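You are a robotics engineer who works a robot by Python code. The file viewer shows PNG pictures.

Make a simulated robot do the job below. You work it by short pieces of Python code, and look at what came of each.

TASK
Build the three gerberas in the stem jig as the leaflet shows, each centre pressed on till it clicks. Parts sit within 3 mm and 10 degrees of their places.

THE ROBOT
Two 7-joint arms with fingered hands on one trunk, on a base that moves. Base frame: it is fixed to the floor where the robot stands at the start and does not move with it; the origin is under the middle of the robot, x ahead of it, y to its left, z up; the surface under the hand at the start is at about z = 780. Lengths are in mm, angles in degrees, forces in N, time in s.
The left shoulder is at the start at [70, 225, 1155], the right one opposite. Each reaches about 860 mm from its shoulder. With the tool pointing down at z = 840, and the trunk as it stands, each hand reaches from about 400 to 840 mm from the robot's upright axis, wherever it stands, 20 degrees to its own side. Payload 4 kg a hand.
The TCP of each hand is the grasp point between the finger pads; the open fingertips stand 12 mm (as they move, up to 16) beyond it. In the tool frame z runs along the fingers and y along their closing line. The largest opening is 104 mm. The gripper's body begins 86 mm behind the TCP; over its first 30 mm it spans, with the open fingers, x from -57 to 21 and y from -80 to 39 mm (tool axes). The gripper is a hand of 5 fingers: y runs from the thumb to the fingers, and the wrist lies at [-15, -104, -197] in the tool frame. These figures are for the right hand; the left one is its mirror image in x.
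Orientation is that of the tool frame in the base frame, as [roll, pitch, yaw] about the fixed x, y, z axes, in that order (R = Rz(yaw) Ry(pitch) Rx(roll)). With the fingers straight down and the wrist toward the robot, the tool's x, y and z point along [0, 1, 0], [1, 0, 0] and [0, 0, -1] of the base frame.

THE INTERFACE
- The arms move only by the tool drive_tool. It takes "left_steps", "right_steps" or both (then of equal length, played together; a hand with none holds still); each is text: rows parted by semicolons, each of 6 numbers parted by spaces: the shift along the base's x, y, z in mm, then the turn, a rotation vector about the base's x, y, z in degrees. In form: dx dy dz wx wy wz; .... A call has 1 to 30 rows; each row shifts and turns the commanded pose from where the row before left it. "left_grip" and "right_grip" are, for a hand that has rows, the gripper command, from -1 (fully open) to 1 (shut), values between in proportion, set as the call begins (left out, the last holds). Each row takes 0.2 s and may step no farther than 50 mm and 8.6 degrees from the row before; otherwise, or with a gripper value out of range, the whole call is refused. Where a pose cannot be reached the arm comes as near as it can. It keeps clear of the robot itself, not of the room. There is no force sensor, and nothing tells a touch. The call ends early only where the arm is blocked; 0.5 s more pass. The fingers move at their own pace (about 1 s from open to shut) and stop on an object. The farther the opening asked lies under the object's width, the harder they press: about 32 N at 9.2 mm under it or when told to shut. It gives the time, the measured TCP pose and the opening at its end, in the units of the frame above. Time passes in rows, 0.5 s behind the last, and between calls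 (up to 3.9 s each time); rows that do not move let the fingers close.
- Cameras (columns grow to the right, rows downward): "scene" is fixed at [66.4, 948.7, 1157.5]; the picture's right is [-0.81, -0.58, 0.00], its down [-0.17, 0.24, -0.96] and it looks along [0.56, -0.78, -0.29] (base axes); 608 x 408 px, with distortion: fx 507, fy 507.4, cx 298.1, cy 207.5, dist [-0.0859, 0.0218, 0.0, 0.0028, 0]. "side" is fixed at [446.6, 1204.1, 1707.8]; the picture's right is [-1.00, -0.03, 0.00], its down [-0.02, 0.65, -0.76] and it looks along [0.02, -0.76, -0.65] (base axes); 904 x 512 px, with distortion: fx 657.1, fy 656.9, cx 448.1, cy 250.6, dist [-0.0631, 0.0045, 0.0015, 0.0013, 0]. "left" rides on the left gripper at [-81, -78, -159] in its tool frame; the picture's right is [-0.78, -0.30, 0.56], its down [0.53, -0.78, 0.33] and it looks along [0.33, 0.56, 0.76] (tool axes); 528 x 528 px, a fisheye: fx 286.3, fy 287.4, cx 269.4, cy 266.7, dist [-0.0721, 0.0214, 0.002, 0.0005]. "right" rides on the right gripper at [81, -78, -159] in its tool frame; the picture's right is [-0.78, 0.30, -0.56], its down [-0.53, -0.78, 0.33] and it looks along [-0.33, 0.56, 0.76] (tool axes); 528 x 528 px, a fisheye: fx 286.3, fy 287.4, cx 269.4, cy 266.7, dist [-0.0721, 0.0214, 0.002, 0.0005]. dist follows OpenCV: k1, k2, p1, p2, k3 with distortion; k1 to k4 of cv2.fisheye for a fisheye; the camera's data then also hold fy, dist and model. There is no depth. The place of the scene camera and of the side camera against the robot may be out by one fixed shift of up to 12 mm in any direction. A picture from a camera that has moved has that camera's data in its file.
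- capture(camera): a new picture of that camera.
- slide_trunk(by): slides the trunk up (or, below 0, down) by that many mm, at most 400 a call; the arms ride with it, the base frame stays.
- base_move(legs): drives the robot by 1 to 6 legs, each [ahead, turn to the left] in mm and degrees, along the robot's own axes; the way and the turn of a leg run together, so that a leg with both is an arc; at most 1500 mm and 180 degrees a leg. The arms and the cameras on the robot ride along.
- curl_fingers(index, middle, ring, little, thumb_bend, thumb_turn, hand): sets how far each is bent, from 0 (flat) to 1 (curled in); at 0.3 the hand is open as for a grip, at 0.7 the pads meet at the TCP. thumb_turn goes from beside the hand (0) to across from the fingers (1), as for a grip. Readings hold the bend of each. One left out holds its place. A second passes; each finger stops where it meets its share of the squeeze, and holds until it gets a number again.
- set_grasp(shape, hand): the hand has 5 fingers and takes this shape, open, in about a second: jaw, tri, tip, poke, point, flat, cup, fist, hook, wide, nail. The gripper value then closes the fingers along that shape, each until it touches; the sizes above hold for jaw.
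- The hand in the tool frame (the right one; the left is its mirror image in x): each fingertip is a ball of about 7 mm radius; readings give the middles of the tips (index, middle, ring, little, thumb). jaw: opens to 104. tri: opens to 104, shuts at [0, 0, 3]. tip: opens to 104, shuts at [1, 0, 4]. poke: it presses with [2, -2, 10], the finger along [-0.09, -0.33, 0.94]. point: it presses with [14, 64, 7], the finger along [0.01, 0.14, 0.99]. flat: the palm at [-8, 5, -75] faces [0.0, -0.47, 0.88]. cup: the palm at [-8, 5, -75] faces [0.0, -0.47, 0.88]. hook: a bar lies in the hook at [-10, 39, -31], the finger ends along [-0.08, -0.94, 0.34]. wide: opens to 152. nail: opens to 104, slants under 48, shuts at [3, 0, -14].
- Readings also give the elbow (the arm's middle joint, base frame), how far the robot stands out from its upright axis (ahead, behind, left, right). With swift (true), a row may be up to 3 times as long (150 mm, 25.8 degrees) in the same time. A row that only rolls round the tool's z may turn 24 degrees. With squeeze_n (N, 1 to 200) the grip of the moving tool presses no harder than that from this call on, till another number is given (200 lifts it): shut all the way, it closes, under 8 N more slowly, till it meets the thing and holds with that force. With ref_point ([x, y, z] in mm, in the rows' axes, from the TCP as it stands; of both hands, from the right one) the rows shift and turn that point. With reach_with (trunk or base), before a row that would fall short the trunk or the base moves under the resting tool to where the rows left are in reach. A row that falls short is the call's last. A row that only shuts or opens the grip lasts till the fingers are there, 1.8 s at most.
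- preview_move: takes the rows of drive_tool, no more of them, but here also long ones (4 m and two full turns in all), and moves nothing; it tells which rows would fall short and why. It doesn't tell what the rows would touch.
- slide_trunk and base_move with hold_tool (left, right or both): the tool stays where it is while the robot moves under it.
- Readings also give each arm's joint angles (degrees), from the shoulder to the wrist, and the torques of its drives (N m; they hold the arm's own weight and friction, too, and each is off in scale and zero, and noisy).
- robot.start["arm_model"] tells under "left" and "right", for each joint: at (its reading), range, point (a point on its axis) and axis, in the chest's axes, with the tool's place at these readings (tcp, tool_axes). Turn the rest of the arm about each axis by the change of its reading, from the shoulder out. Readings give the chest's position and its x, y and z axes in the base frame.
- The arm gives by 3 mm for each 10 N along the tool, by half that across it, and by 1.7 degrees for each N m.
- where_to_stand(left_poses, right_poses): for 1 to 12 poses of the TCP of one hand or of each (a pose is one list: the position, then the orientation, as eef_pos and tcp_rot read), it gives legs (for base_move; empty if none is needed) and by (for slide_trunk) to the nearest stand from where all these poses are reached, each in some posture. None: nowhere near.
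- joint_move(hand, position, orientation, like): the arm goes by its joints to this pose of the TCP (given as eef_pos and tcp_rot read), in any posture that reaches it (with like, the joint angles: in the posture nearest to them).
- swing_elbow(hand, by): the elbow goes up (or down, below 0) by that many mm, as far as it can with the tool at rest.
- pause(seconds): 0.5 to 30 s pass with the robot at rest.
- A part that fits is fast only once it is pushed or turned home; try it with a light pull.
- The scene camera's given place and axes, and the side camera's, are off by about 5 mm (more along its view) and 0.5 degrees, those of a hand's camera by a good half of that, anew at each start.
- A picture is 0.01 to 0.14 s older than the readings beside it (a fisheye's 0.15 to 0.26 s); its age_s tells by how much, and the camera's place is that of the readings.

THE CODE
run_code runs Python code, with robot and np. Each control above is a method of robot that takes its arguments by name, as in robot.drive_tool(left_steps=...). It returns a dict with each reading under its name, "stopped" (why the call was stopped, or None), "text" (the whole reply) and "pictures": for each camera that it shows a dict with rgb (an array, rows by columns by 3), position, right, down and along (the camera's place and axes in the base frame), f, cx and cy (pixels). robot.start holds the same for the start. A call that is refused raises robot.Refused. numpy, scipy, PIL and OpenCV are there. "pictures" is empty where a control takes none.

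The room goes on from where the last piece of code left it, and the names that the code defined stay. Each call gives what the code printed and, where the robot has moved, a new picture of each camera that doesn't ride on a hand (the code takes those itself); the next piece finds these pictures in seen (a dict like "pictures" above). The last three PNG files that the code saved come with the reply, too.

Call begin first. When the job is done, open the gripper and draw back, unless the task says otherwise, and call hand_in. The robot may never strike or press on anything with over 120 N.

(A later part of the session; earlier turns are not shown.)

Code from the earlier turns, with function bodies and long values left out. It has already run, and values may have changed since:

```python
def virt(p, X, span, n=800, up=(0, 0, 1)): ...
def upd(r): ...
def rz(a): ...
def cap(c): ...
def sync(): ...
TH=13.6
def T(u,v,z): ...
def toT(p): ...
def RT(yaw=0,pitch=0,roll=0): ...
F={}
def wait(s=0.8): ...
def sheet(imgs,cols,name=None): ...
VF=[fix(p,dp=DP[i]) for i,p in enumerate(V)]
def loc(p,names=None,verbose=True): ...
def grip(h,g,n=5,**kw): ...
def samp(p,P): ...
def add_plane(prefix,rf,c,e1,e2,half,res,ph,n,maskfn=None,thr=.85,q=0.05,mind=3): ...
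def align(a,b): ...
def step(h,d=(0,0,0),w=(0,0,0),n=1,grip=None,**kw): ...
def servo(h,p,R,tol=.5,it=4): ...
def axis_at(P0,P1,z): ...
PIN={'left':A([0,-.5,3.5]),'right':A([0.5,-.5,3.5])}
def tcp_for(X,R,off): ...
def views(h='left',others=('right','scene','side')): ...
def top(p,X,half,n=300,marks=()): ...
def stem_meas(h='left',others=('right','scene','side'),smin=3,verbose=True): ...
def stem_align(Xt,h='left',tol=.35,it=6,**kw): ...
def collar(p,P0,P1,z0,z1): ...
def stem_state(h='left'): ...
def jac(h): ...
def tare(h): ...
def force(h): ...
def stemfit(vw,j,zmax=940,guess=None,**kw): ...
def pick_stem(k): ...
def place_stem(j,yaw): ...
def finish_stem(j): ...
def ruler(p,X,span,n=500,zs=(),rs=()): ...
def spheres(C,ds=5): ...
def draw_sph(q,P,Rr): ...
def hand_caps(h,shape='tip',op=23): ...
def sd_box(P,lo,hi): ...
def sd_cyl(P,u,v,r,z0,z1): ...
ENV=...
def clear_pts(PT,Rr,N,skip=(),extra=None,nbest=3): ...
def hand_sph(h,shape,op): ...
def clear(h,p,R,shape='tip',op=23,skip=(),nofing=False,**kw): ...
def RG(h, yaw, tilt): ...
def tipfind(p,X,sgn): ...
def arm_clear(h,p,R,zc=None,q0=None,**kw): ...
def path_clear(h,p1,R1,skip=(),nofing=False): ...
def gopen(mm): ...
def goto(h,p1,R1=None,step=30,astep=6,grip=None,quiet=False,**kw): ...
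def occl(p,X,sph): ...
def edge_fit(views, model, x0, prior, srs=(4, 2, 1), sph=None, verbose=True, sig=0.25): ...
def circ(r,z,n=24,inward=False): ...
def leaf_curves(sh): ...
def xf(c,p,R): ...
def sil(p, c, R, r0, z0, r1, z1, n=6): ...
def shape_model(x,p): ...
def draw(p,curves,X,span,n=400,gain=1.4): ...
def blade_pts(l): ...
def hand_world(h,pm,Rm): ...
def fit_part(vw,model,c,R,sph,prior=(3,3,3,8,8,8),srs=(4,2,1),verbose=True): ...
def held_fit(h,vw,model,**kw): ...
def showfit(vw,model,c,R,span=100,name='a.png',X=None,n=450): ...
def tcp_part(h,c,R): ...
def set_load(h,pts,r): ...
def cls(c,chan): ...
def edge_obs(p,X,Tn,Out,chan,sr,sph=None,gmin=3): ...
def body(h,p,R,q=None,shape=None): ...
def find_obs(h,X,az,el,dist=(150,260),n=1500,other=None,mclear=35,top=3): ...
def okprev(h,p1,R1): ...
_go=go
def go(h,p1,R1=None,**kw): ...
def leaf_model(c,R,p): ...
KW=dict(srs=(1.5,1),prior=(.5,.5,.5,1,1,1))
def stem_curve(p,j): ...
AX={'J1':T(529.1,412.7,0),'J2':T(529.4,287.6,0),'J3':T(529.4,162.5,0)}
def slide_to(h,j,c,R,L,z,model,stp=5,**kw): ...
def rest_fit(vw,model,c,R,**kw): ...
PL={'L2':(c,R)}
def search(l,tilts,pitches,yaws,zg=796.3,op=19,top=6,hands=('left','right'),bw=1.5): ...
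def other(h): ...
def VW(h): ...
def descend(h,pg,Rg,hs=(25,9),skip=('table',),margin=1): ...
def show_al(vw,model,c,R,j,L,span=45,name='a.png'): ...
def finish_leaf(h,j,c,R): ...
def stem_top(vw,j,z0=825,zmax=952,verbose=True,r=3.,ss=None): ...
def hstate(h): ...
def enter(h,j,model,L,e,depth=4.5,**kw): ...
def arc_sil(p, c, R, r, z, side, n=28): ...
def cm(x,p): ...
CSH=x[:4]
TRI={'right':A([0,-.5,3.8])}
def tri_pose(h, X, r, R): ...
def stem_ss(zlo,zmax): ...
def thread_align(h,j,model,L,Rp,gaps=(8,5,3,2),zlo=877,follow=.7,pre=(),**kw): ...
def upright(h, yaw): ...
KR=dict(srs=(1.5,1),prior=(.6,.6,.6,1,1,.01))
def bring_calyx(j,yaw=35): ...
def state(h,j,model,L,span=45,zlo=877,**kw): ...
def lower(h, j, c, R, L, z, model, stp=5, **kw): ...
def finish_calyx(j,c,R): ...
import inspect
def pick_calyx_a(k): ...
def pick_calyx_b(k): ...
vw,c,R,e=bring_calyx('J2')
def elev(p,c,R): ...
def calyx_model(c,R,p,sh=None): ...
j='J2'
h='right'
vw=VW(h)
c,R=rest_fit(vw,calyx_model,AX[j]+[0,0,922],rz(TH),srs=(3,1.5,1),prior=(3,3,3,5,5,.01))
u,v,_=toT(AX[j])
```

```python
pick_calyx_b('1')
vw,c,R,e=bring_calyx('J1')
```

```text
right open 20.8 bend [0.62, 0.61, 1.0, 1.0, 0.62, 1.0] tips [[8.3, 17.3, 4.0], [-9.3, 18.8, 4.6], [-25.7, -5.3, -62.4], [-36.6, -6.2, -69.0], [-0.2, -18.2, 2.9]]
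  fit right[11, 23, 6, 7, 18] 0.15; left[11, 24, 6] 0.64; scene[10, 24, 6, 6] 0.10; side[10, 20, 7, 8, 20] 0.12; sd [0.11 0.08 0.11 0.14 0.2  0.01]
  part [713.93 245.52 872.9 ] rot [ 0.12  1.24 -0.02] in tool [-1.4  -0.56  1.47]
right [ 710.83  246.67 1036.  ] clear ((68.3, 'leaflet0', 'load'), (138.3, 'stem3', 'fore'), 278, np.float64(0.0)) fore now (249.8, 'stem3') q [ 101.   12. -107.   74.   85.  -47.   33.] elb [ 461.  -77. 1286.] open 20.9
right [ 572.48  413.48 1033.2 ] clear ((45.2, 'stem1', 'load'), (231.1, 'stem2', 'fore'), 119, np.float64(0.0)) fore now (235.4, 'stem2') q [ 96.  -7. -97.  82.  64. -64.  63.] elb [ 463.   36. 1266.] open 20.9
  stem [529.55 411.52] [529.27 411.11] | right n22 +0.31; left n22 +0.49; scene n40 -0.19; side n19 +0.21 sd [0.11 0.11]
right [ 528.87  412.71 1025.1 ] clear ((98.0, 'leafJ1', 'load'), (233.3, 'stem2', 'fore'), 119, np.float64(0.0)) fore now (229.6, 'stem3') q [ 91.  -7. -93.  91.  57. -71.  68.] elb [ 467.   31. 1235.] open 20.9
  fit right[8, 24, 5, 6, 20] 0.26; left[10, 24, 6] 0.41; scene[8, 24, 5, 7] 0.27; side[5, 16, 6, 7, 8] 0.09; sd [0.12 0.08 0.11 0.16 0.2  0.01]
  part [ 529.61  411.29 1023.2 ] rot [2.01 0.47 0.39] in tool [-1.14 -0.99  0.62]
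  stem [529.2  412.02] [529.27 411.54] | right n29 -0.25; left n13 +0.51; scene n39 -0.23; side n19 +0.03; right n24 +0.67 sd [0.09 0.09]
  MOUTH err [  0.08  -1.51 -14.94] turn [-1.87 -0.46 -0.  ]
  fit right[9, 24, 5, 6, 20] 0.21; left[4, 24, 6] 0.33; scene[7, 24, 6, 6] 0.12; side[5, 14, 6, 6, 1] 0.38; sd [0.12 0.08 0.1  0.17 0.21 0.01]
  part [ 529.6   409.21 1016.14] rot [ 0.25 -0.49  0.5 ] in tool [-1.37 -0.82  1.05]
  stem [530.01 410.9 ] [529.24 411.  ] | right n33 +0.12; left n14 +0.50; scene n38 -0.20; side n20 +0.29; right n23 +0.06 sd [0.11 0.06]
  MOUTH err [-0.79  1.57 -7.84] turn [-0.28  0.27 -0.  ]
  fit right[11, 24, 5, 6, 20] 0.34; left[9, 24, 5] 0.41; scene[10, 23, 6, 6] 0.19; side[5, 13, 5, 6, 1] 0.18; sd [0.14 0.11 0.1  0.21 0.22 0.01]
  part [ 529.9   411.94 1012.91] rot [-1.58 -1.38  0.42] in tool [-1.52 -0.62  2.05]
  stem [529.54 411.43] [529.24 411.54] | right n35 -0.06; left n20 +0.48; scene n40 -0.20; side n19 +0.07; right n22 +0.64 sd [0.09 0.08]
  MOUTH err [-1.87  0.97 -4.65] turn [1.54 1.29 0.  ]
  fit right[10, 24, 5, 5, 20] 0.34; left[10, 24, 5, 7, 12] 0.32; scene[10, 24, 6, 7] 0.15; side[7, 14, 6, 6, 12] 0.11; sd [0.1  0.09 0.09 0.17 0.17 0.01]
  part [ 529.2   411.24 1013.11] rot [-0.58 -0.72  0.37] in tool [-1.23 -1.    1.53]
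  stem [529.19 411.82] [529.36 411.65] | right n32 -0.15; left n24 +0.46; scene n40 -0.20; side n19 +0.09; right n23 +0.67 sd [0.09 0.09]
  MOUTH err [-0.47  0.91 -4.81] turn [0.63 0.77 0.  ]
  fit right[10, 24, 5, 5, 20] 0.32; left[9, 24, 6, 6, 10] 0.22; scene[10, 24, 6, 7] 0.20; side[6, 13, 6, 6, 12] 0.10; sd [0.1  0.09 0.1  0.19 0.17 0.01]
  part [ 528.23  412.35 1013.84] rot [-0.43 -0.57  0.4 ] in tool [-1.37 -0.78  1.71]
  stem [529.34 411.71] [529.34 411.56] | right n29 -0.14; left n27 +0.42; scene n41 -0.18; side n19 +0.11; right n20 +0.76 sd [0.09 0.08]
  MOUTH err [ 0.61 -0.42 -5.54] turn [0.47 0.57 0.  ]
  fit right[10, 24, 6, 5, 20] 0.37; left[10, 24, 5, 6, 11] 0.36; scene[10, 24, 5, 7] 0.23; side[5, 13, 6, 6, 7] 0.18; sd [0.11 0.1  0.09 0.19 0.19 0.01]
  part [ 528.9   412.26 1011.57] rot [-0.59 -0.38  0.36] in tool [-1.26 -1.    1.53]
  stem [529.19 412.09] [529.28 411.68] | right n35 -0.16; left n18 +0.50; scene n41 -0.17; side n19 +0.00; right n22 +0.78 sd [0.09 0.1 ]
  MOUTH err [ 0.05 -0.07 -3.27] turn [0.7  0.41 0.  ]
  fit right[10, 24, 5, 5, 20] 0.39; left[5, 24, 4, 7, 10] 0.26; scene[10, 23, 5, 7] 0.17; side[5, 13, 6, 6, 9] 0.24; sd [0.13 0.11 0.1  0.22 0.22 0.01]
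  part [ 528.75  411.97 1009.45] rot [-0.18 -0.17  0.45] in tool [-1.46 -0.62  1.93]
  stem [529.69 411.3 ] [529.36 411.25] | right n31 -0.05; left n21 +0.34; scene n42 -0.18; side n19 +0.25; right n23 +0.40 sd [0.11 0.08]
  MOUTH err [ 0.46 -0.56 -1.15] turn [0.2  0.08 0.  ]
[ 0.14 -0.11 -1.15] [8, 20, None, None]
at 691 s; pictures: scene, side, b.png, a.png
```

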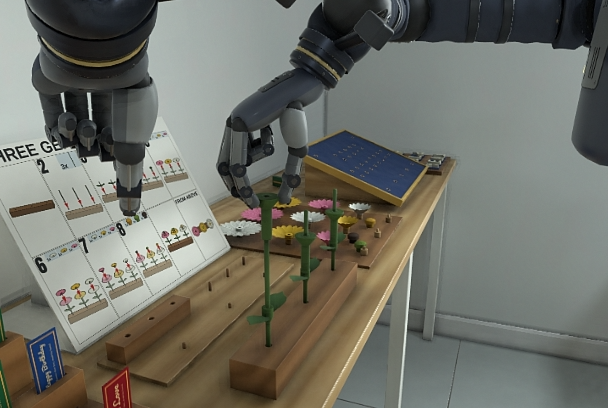

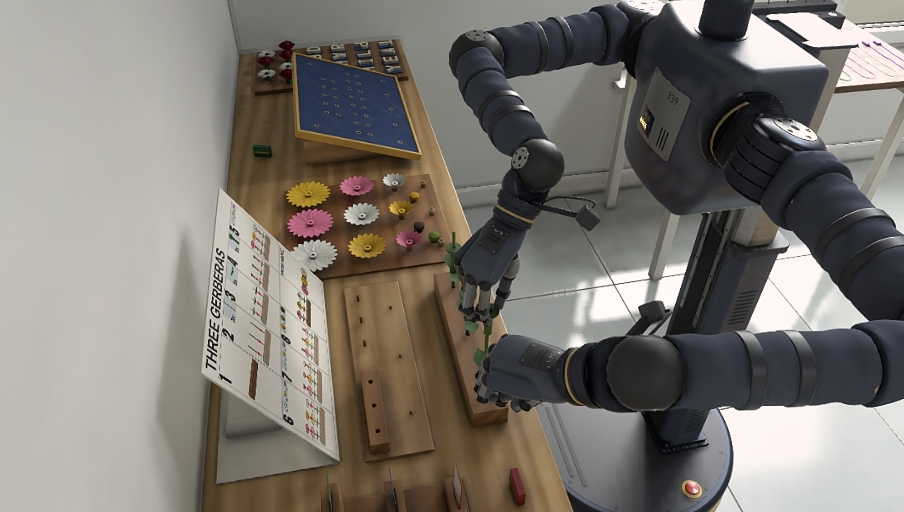

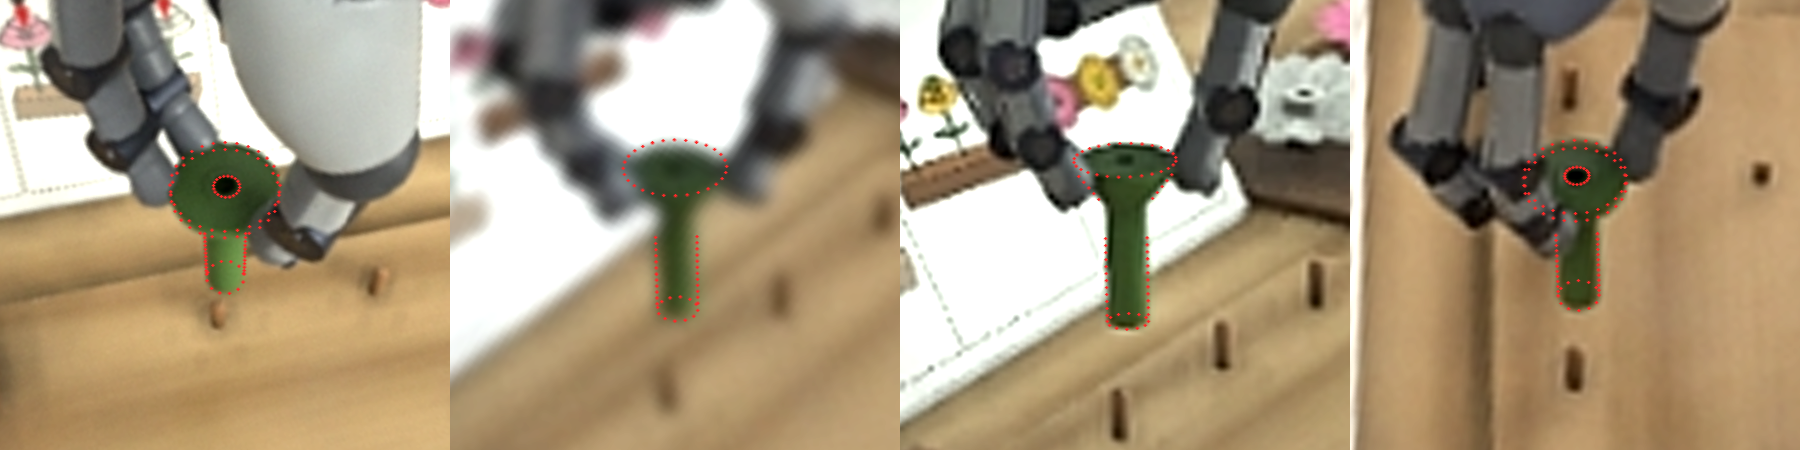

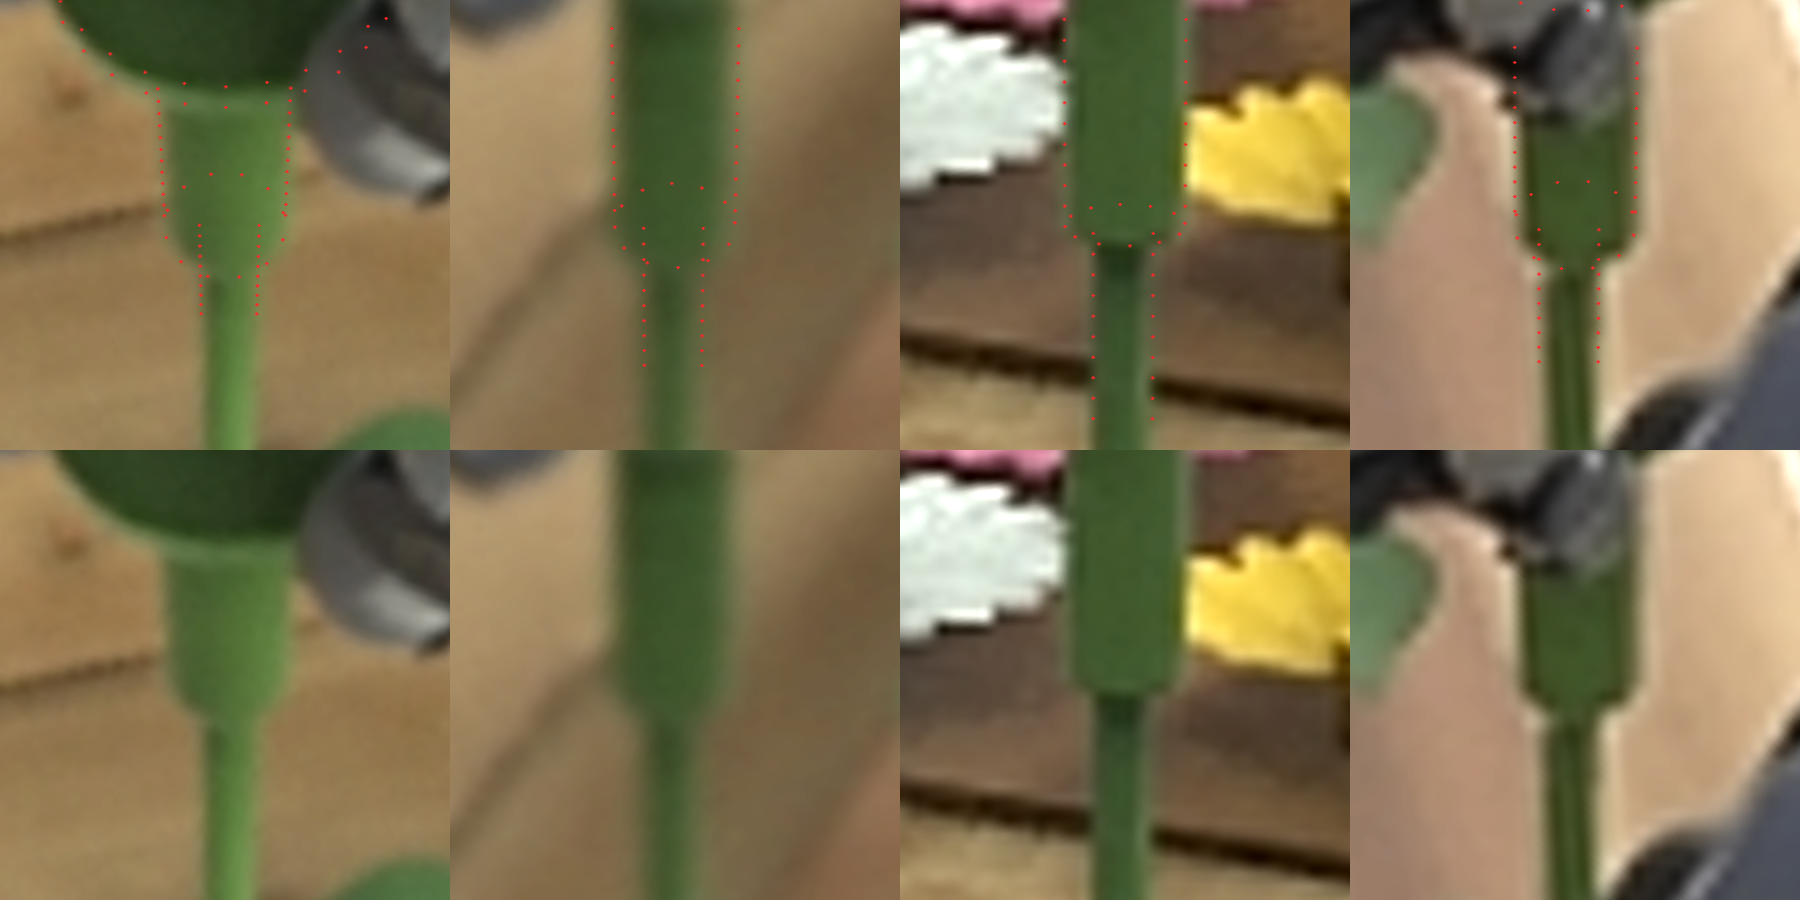

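```python
vw,c,R=enter('right','J1',calyx_model,50,e)
finish_calyx('J1',c,R)
```

```text
fit right[11, 23, 4, 5, 20] 0.35; left[10, 22, 5, 5, 10] 0.25; scene[10, 24, 5, 7] 0.21; side[6, 13, 5, 6, 4] 0.25; sd [0.11 0.1  0.1  0.24 0.23 0.01]
  part [ 528.53  411.86 1004.25] rot [-0.51 -0.41  0.44] in tool [-1.38 -0.69  1.69]
  stem [529.24 412.09] [528.85 411.56] | right n27 +0.10; left n17 +0.37; scene n32 -0.22; side n13 +0.16 sd [0.11 0.09]
  mouth z 954.3 off [-0.02  0.16] force [ 0.12  0.53 -0.35]
slip 0.26
clear ((39.1, 'stem1', np.str_('thb1')), (198.0, 'stem2', 'fore'), 122, np.float64(0.0))
  fit right[11, 24, 5, 5, 20] 0.33; left[10, 19, 4, 10, 12] 0.16; scene[6, 24, 5, 6] 0.30; side[6, 13, 6, 5, 5] 0.16; sd [0.11 0.09 0.1  0.17 0.19 0.01]
  part [529.49 413.07 984.99] rot [-0.23  0.02  0.41] in tool [-1.43 -0.66  1.79]
  stem [529.18 412.36] [529.23 412.72] | right n22 +0.11; left n19 +0.51; scene n37 -0.16; side n3 +0.75 sd [0.18 0.15]
  mouth z 935.0 off [-0.25 -0.21] force [ 1.36 -0.54 -0.61]
clear ((14.2, 'stem1', np.str_('thb1')), (164.9, 'stem2', 'fore'), 131, np.float64(0.0))
  fit right[10, 24, 5, 5, 8] 0.22; left[12, 19, 3, 9, 0] 0.47; scene[10, 24, 5, 6] 0.15; side[6, 0, 0, 6, 3] 0.38; sd [0.15 0.14 0.12 0.22 0.26 0.01]
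  part [529.65 412.34 948.99] rot [ 0.32 -0.79  0.44] in tool [-1.64 -1.15  1.87]
  stem [529.59 412.56] [530.29 411.23] | right n11 -0.20; left n9 -0.66; scene n19 +0.01 sd [0.53 0.48]
  mouth z 899.0 off [-0.35 -0.82] force [ 1.22 -0.58  0.16]
clear ((11.7, 'stem1', np.str_('rng1')), (144.8, 'stem2', 'fore'), 136, np.float64(0.0))
  fit right[11, 23, 1, 5, 8] 0.20; left[11, 12, 4, 8, 4] 0.22; scene[11, 20, 2, 7] 0.13; side[2, 0, 0, 0, 8] 0.27; sd [0.18 0.13 0.12 0.22 0.33 0.01]
  part [528.52 412.49 928.72] rot [0.45 0.19 0.45] in tool [-1.6  -1.34  2.15]
  stem [529.14 412.7 ] [529.04 412.56] | right n2 +0.00; left n2 -1.27; scene n8 +0.02 sd [1.01 1.16]
  mouth z 878.7 off [ 0.74 -0.24] force [ 1.15  1.33 -0.87]
clear ((10.8, 'stem1', np.str_('rng1')), (138.4, 'stem2', 'fore'), 138, np.float64(0.0))
  fit right[11, 21, 2, 5, 9] 0.24; left[12, 14, 3, 8, 0] 0.43; scene[10, 17, 2, 8] 0.23; side[2, 0, 0, 0, 3] 0.22; sd [0.18 0.12 0.14 0.23 0.38 0.01]
  part [528.84 412.43 922.01] rot [ 0.37 -0.1   0.46] in tool [-1.45 -1.39  2.08]
  stem [529.39 412.23] [530.77 410.29] | right n7 +0.02; left n3 -1.00; scene n10 +0.08 sd [0.76 0.63]
  mouth z 872.0 off [ 0.98 -1.25] force [ 0.03 -1.28  0.27]
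right open 39.1 bend [0.54, 0.54, 0.95, 0.96, 0.56, 1.0] tips [[8.6, 27.6, 4.4], [-8.3, 27.7, 3.9], [-24.8, -6.9, -54.9], [-35.3, -8.1, -61.7], [-0.6, -28.1, 4.2]]
right [ 528.39  415.4  1005.9 ] clear ((17.3, 'stem1', 'thb2'), (170.6, 'stem3', 'fore'), 119, np.float64(0.0)) fore now (190.8, 'stem3') q [ 81.  -7. -86.  88.  50. -77.  62.] elb [ 460.   37. 1182.] open 39.1
  fit right[13, 9, 2, 7, 11] 0.14; left[14, 13, 5, 8, 9] 0.20; scene[14, 17, 2, 10] 0.15; side[9, 0, 0, 2, 8] 0.14; sd [0.11 0.09 0.12 0.24 0.28 0.01]
  rest [528.41 413.1  922.35] rot [1.14 1.21 0.46]
  stem [529.17 412.58] [528.49 413.09] | right n15 +0.06; left n7 -0.45; scene n17 -0.00; side n12 +0.12 sd [0.1  0.08]
at 707 s; pictures: scene, side, a.png, b.png
```

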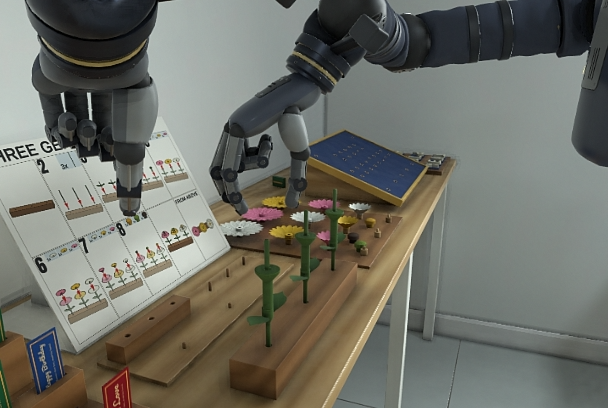

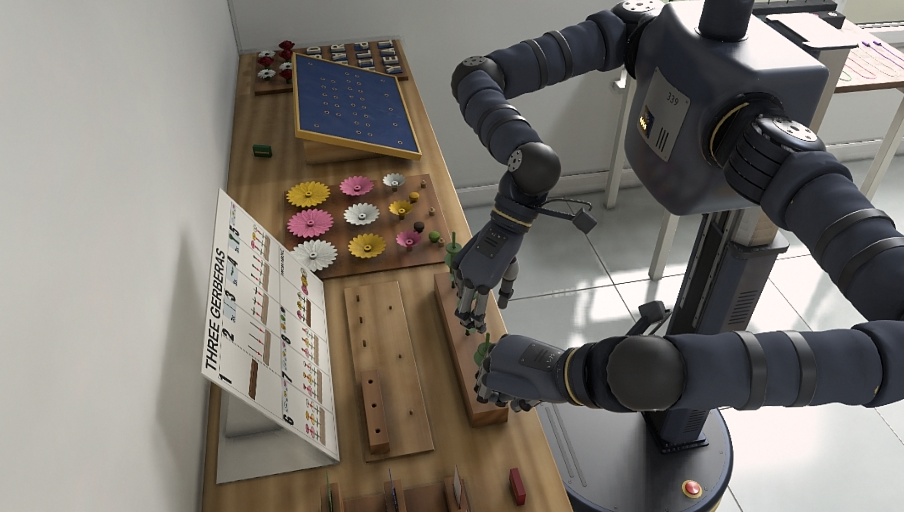

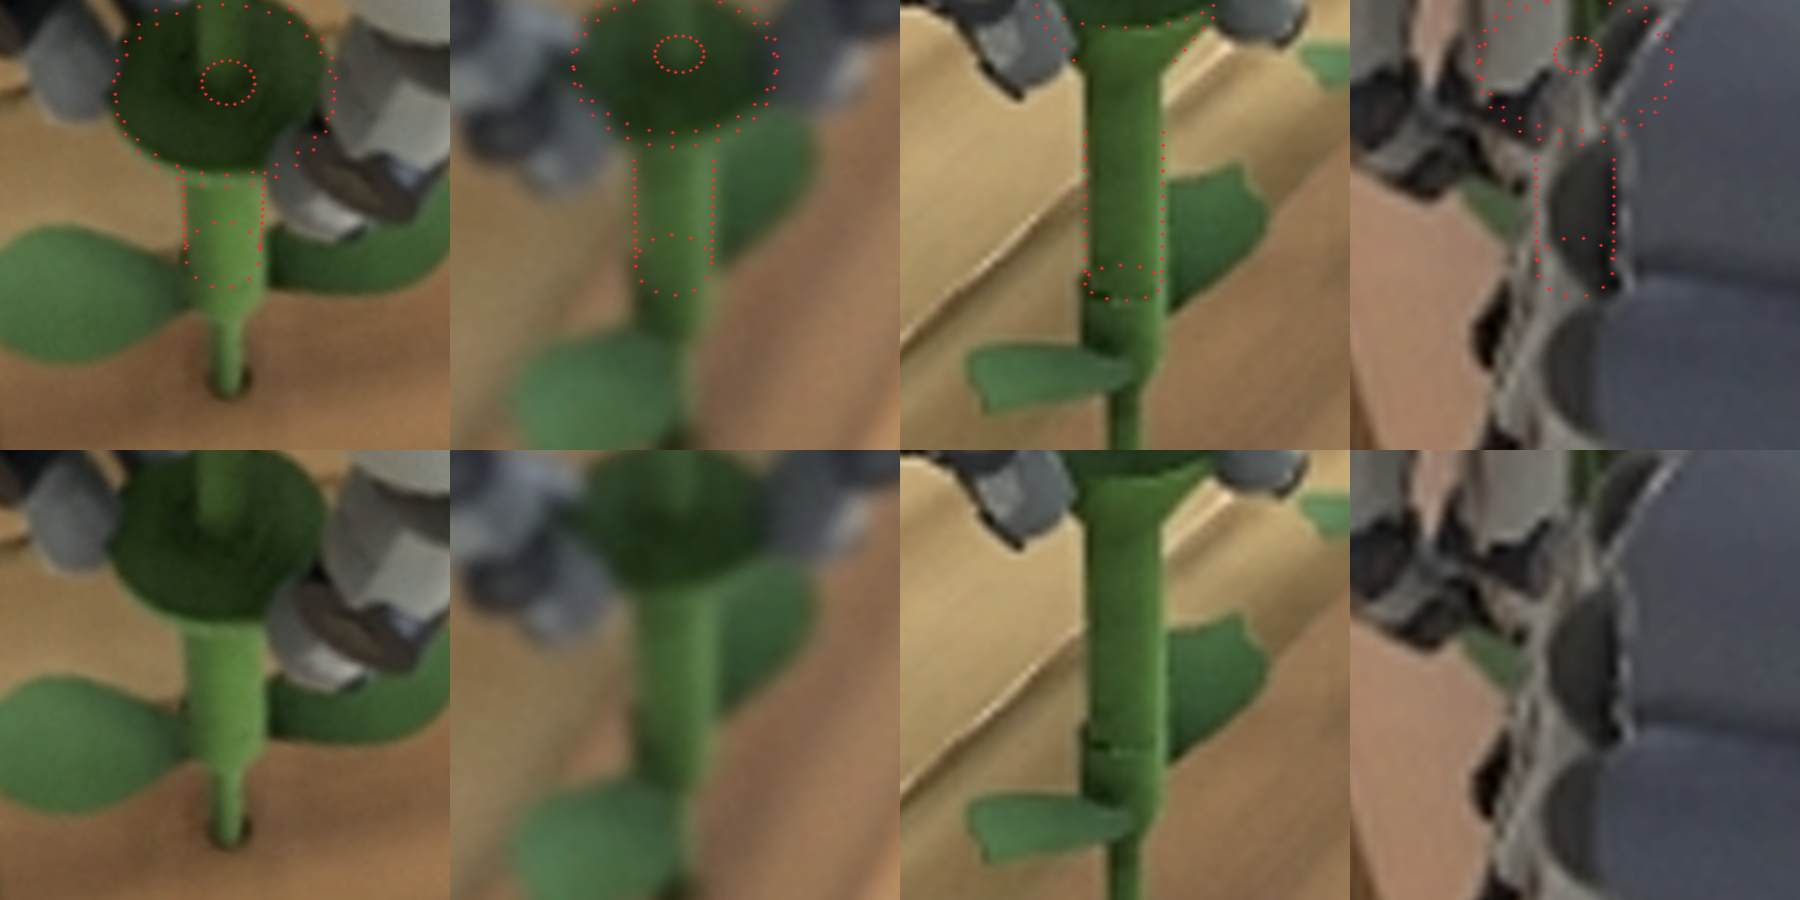

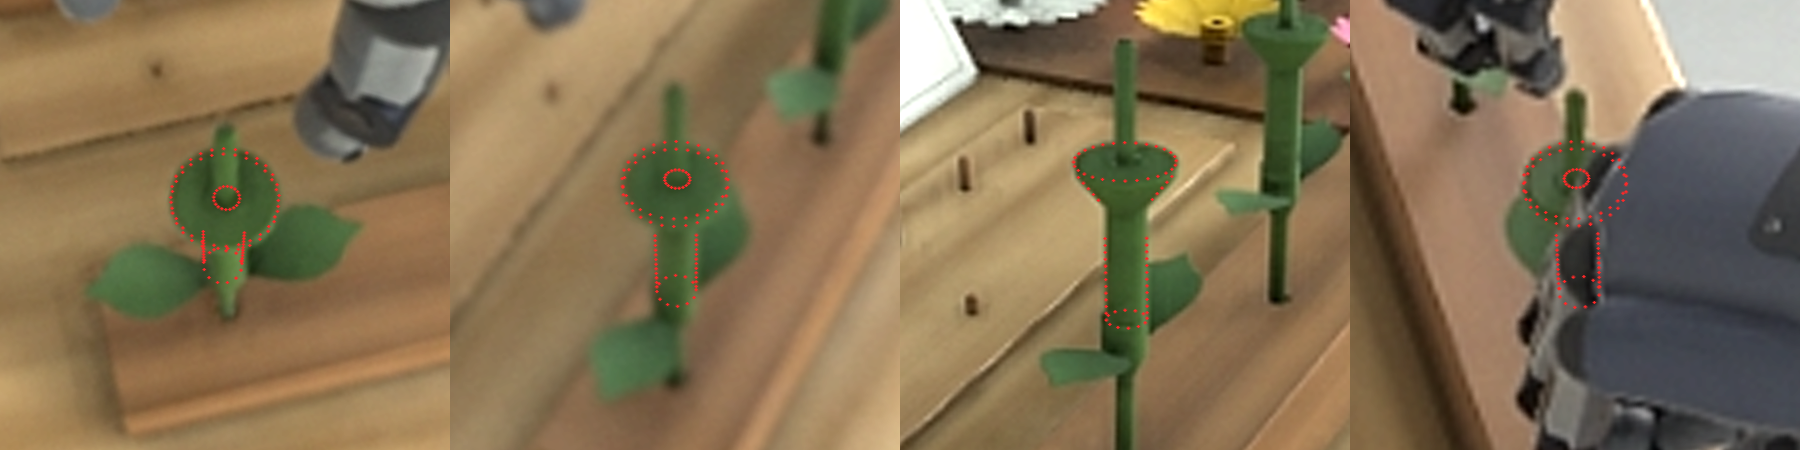

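```python
go('right',T(560,300,1060),RT(35),step=20)
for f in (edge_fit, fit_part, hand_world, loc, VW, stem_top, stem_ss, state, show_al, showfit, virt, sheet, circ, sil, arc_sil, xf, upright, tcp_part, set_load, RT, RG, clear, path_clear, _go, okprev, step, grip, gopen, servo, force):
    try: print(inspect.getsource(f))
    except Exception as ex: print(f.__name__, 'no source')
print(KR,KW,TRI,PIN)
```

```text
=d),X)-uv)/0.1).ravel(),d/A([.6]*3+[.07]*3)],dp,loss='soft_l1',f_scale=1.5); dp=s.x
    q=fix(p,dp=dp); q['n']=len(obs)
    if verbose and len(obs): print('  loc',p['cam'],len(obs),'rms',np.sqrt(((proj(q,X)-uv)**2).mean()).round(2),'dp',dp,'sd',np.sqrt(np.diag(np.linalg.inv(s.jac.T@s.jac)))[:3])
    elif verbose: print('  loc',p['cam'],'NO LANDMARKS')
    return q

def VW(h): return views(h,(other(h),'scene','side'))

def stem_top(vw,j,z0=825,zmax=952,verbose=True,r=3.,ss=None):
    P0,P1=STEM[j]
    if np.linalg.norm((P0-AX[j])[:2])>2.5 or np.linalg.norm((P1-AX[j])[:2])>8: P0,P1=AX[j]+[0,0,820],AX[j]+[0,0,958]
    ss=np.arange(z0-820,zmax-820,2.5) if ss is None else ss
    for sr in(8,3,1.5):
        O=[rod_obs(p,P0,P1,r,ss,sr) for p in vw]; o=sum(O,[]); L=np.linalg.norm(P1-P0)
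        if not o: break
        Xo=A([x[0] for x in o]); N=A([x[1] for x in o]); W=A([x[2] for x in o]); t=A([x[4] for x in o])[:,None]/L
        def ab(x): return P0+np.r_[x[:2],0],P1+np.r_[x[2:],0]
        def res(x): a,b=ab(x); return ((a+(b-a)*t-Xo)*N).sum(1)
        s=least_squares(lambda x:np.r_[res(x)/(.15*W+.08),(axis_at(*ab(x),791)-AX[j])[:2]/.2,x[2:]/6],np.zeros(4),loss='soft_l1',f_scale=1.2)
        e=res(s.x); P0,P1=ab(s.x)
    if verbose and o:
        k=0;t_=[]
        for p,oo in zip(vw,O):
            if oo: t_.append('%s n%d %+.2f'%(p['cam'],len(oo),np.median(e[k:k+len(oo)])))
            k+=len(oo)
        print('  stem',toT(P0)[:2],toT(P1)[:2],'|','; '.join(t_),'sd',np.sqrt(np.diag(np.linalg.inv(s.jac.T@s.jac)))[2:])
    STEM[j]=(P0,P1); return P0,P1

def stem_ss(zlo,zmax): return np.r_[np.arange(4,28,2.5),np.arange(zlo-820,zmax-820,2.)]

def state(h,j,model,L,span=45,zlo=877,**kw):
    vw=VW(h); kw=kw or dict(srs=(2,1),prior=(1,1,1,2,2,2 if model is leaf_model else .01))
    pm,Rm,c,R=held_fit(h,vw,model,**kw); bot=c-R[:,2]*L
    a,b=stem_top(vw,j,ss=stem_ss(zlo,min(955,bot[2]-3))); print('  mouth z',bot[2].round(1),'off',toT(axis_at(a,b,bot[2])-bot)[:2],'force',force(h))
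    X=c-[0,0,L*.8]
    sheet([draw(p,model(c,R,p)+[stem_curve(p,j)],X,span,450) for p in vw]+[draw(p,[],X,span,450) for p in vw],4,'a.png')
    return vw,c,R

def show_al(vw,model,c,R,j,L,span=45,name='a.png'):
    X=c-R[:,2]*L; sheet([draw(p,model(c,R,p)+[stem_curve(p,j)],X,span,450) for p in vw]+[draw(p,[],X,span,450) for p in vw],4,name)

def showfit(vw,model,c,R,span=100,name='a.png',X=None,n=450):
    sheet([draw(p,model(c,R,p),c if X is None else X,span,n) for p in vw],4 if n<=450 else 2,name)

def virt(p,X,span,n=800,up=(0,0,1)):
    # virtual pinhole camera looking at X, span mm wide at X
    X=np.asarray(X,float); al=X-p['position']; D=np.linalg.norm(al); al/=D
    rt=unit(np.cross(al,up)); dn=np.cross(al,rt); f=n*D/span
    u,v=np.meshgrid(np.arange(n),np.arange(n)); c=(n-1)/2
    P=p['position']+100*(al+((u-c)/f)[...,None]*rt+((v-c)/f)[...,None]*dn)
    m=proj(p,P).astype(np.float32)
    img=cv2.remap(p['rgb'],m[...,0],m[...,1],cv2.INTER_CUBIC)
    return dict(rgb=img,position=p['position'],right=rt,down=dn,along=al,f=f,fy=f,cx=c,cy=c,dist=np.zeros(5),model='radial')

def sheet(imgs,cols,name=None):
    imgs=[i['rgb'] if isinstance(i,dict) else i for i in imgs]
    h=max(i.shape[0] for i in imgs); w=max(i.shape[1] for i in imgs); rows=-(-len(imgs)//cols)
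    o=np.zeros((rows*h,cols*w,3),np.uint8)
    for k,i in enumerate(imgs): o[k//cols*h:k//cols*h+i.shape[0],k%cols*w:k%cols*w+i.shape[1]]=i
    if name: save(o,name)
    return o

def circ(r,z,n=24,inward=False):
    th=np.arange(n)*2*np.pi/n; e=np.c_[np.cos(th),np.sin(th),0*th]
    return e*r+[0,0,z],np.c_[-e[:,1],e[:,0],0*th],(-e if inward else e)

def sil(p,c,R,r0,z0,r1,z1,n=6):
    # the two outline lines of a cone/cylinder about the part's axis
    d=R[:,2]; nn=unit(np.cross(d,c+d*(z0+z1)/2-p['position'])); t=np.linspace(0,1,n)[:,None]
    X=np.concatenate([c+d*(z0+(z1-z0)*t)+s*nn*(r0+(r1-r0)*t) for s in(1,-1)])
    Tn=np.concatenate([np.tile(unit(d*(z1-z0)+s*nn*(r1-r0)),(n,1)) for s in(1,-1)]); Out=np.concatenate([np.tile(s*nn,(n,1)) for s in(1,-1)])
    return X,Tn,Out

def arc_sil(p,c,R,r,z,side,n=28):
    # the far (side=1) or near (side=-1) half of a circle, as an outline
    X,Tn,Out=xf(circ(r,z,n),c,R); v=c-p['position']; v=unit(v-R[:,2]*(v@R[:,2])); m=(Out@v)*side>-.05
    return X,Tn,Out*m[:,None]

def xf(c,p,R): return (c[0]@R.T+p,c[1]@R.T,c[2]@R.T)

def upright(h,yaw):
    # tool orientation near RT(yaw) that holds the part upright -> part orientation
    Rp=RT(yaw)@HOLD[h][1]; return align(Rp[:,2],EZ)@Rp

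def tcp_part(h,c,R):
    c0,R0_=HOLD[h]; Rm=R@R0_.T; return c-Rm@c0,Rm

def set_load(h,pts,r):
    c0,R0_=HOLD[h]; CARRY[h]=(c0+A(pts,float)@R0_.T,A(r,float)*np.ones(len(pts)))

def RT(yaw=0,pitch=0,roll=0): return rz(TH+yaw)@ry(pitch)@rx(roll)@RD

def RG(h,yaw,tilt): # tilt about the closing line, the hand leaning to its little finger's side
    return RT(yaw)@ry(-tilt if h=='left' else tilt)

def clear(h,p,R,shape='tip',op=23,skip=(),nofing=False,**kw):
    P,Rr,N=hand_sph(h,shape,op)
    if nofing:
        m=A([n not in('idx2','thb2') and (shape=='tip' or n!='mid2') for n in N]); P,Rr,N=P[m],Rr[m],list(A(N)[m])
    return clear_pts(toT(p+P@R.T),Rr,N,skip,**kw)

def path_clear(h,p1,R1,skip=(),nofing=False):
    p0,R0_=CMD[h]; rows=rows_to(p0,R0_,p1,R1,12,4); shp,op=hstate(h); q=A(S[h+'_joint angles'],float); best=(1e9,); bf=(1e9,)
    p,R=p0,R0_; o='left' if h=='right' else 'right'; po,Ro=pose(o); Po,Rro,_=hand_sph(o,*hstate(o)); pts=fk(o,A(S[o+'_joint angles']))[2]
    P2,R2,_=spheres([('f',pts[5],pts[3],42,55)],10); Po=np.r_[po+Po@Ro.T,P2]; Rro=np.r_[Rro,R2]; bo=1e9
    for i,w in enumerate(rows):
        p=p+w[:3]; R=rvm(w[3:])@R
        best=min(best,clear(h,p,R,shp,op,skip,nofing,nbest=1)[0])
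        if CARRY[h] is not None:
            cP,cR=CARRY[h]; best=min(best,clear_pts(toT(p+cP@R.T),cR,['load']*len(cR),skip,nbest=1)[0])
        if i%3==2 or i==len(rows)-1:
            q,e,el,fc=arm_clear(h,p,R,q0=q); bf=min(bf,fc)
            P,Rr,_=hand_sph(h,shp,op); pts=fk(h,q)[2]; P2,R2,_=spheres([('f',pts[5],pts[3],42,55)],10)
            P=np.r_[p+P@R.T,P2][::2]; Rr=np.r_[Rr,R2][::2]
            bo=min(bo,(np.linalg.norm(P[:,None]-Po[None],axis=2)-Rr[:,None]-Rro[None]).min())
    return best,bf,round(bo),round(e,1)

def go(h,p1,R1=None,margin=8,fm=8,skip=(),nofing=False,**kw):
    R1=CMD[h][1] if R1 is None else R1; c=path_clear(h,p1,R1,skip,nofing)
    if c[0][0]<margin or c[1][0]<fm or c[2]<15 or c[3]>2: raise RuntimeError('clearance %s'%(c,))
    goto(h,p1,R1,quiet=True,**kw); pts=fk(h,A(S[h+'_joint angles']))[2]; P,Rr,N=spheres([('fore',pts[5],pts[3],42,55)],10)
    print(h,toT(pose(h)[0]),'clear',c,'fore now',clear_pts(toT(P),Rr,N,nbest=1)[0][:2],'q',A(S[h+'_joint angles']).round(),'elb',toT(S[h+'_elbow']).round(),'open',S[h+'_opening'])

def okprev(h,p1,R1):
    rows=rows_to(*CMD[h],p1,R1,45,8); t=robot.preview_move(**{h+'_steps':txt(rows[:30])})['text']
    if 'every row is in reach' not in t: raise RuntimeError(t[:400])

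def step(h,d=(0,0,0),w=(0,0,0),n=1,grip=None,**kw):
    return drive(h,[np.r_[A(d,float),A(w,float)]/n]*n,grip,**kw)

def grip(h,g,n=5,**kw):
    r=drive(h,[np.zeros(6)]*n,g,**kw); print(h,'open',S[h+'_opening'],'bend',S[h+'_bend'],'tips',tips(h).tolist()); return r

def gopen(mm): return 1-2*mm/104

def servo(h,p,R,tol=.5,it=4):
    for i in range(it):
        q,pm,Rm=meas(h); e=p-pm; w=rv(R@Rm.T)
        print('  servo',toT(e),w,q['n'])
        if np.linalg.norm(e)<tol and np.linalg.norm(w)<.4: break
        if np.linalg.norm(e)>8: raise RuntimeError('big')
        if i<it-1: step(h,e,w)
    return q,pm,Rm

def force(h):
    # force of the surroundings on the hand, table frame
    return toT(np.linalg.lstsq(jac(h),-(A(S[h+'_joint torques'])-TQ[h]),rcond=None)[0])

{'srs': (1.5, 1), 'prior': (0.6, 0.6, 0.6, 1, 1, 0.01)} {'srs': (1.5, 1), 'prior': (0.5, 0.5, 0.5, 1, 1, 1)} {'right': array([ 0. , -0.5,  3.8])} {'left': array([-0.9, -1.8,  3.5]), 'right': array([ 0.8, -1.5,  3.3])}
at 709 s; pictures: scene, side
```

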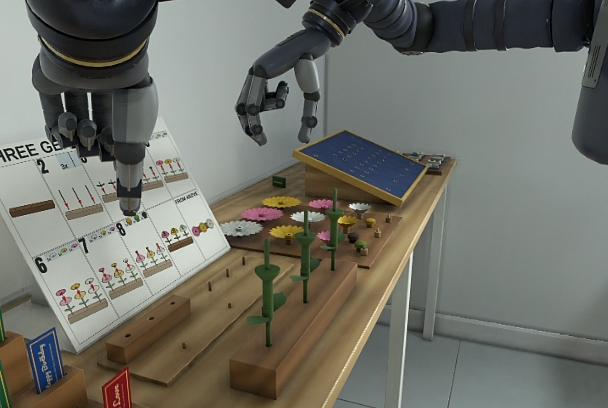

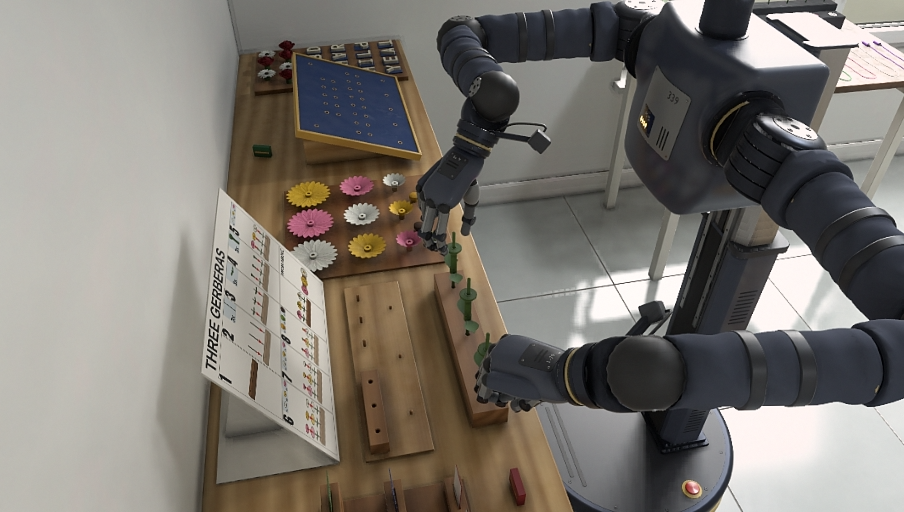

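```python
print({k:toT(v) for k,v in F.items()})
sheet([VF[i] for i in (19,20,21,22)],2,'a.png')
```

```text
{'J1': array([528.06, 412.02, 819.75]), 'J2': array([528.29, 287.06, 819.36]), 'J3': array([528.51, 162.12, 819.26]), 'C1': array([713.77, 247.86, 836.18]), 'C2': array([713.9 , 187.9 , 836.14]), 'C3': array([714.07, 127.88, 836.02]), 'L1': array([643.61, 414.39, 798.53]), 'L2': array([670.49, 294.44, 798.33]), 'L3': array([664.32, 162.61, 798.08]), 'Wl': array([794.16,  -4.89, 807.23]), 'Pl': array([ 794.75, -117.01,  807.21]), 'Yl': array([ 793.94, -231.65,  803.63]), 'Ym': array([679.38,  -5.25, 807.09]), 'Wm': array([ 679.76, -117.31,  806.88]), 'Pm': array([ 678.59, -231.64,  804.97]), 'Ps': array([589.55,  -6.21, 807.07]), 'Ys': array([ 589.58, -117.57,  806.82]), 'Ws': array([ 589.89, -229.69,  806.43]), 'cG': array([531.13, -26.56, 795.83]), 'cD': array([558.36, -68.12, 793.56]), 'cY': array([ 550.97, -183.05,  793.27]), 'S1': array([720.71, 444.1 , 953.29]), 'S2': array([721.36, 394.16, 952.71]), 'S3': array([720.91, 344.3 , 953.72]), 'B1': array([715.04, 447.95, 807.99]), 'B2': array([714.18, 398.57, 808.62]), 'B3': array([715.  , 348.68, 808.39]), 'TL': array([ 933.98,  476.51, 1040.06]), 'BL': array([782.22, 476.24, 778.49]), 'BR': array([779.81,  56.84, 783.18]), 'TR': array([ 929.63,   57.4 , 1041.35]), 'a0': array([ 923.62,  268.01, 1035.24]), 'a1': array([ 923.41,  304.69, 1035.03]), 'a3': array([ 904.08,  303.58, 1001.53]), 'a4': array([ 921.15,  342.31, 1031.36]), 'a5': array([ 921.32,  387.6 , 1031.99]), 'a6': array([838.6 , 303.09, 888.2 ]), 'a7': array([ 904.01,  382.56, 1002.03]), 'a8': array([838.07, 463.66, 888.14]), 'a9': array([846.28, 383.16, 901.83]), 'a10': array([878.39, 268.65, 956.89]), 'a11': array([818.13, 376.92, 853.06]), 'a12':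 array([844.78, 258.44, 898.58]), 'a13': array([878.75, 400.25, 958.35]), 'a14': array([880.63, 465.76, 961.52]), 'a15': array([807.49, 293.94, 834.17]), 'a16': array([803.99, 324.67, 828.22]), 'a17': array([ 903.75,  265.86, 1000.76]), 'a18': array([840.01, 410.66, 879.47]), 'a19': array([815.5 , 457.65, 848.78]), 'a20': array([806.36, 407.52, 821.54]), 'a21': array([805.39, 354.28, 830.73]), 'b0': array([ 905.17,  142.43, 1002.45]), 'b1': array([ 904.57,  222.44, 1002.12]), 'b3': array([815.6 , 219.16, 847.74]), 'b4': array([815.16, 189.52, 846.87]), 'b5': array([844.98, 239.04, 898.92]), 'b6': array([807.37, 159.86, 832.97]), 'b7': array([877.  , 243.02, 954.31]), 'b8': array([845.01, 111.22, 898.06]), 'b9': array([805.67, 244.82, 830.81]), 'b10': array([882.36, 165.06, 963.04]), 'b11': array([883.59, 132.27, 964.94]), 'b12': array([874.28, 191.7 , 949.29]), 'b13': array([872.68, 108.46, 946.01]), 'b14': array([884.49, 216.46, 967.13]), 'b15': array([811.43,  97.27, 839.79]), 'b16': array([ 903.88,  184.95, 1000.55]), 'b17': array([844.63,  80.48, 897.15]), 'b18': array([843.99, 146.99, 896.23]), 'b19': array([866.57, 143.08, 935.82]), 'b20': array([865.52,  79.5 , 933.19]), 'b21': array([882.78,  80.55, 963.32]), 'R': array([714.4, 377. , 824.4]), 'R1': array([713.11, 452.38, 811.35]), 'R2': array([713.29, 402.77, 811.43]), 'R3': array([713.4 , 352.78, 811.7 ])}
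at 709 s; pictures: a.png
```

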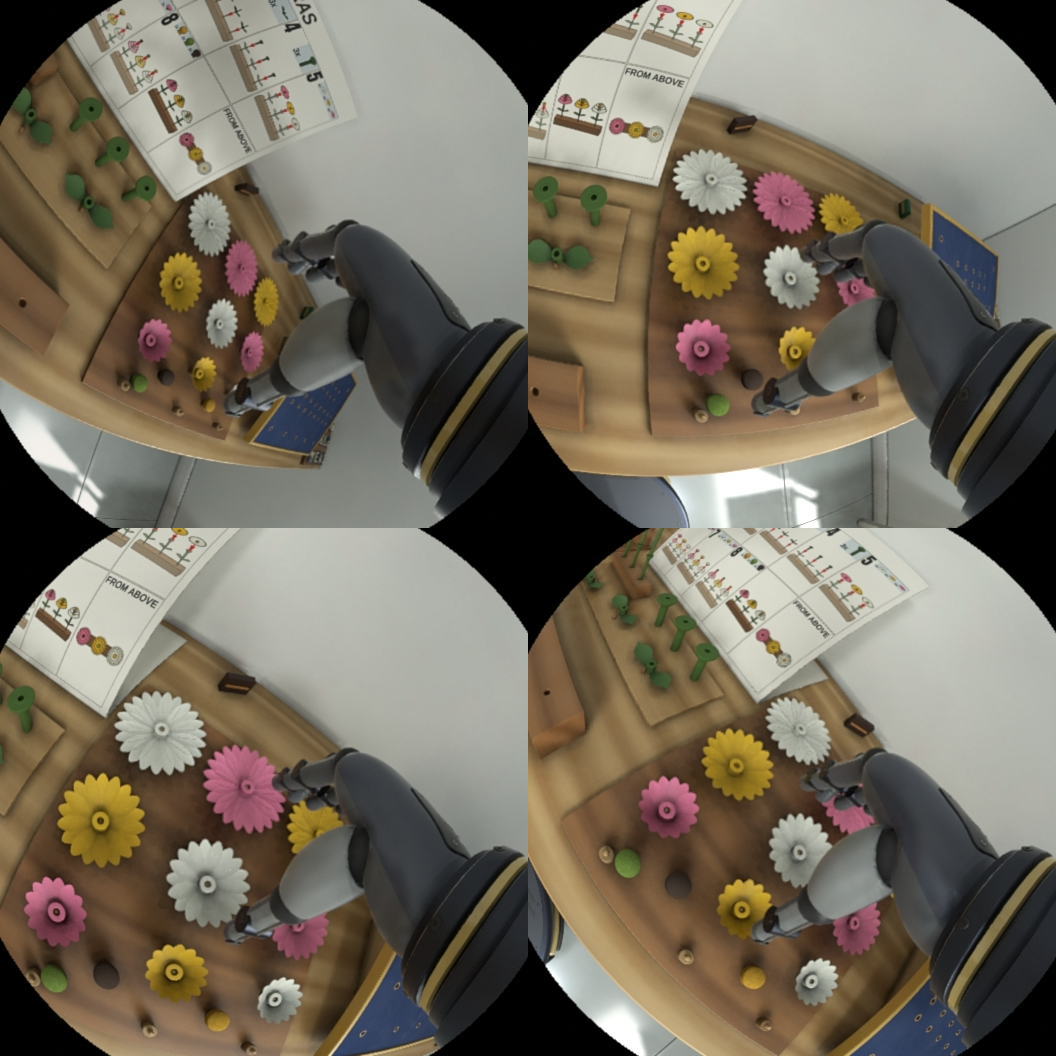

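```python
RP={'Wl':(794.7,-4.6),'Pl':(795.2,-116.7),'Yl':(795.5,-229),'Ym':(679.9,-5),'Wm':(680.2,-117),'Pm':(680.5,-229.3),'Ps':(590,-5.8),'Ys':(590.1,-117.3),'Ws':(590.4,-229.4)}
for k,(u,v) in RP.items(): ENV[k]=('c',u,v,{'l':53,'m':42,'s':29}[k[1]],786,825)
for k,(u,v) in {'cG':(531,-24),'cD':(558,-65),'cY':(551,-180)}.items(): ENV[k]=('c',u,v,14,786,810)
upd(robot.swing_elbow(hand='right',by=80)); sync()
h='right'; VR=[]
go(h,T(640,60,1050),RT(35),step=25)
for p,R in [(T(680,-60,930),RT(35)),(T(660,-60,870),RT(35)),(T(590,-90,870),RT(35)),(T(590,-170,880),RT(20))]:
    go(h,p,R,step=20); wait(.6); VR.append(loc(cap('right')))
sheet(VR,2,'a.png')
```

```text
right [ 640.92   60.59 1049.8 ] clear ((92.1, 'stem2', 'thb2'), (254.3, 'stem3', 'fore'), 263, np.float64(0.0)) fore now (295.0, 'stem3') q [ 99.  48. -98. 104.  80. -52.  26.] elb [ 372. -256. 1262.] open 39.1
right [680.92 -60.71 929.9 ] clear ((94.3, 'Ym', 'idx2'), (231.7, 'blue', 'fore'), 503, np.float64(0.0)) fore now (230.3, 'blue') q [  84.   54. -100.   88.   88.  -38.   -2.] elb [ 343. -284. 1207.] open 39.1
  loc right 40 rms 0.04 dp [ 0.19  0.17 -0.21 -0.01 -0.01  0.01] sd [0.17 0.14 0.1 ]
right [660.55 -61.55 870.2 ] clear ((34.3, 'Ym', 'idx2'), (191.8, 'blue', 'fore'), 595, np.float64(0.0)) fore now (191.7, 'blue') q [  78.   55. -102.   89.   82.  -31.    1.] elb [ 337. -282. 1186.] open 39.1
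  loc right 34 rms 0.04 dp [-0.82  0.45  1.06 -0.05 -0.07  0.  ] sd [0.15 0.13 0.11]
right [587.66 -89.8  870.3 ] clear ((34.3, 'Ym', 'idx2'), (177.3, 'blue', 'fore'), 612, np.float64(0.0)) fore now (177.5, 'blue') q [  80.   67. -106.  103.   76.  -29.    6.] elb [ 277. -322. 1197.] open 39.1
  loc right 35 rms 0.04 dp [-0.79  0.55 -0.67  0.01  0.01  0.  ] sd [0.2  0.14 0.22]
right [ 590.34 -167.61  881.1 ] clear ((36.4, 'Ys', 'mid2'), (151.6, 'blue', 'fore'), 655, np.float64(0.0)) fore now (152.9, 'blue') q [  77.   74. -103.  102.   70.  -30.   17.] elb [ 240. -339. 1206.] open 39.1
  loc right 18 rms 0.03 dp [-0.2  -0.12 -1.5  -0.03 -0.01  0.05] sd [0.2  0.16 0.21]
at 721 s; pictures: scene, side, a.png
```

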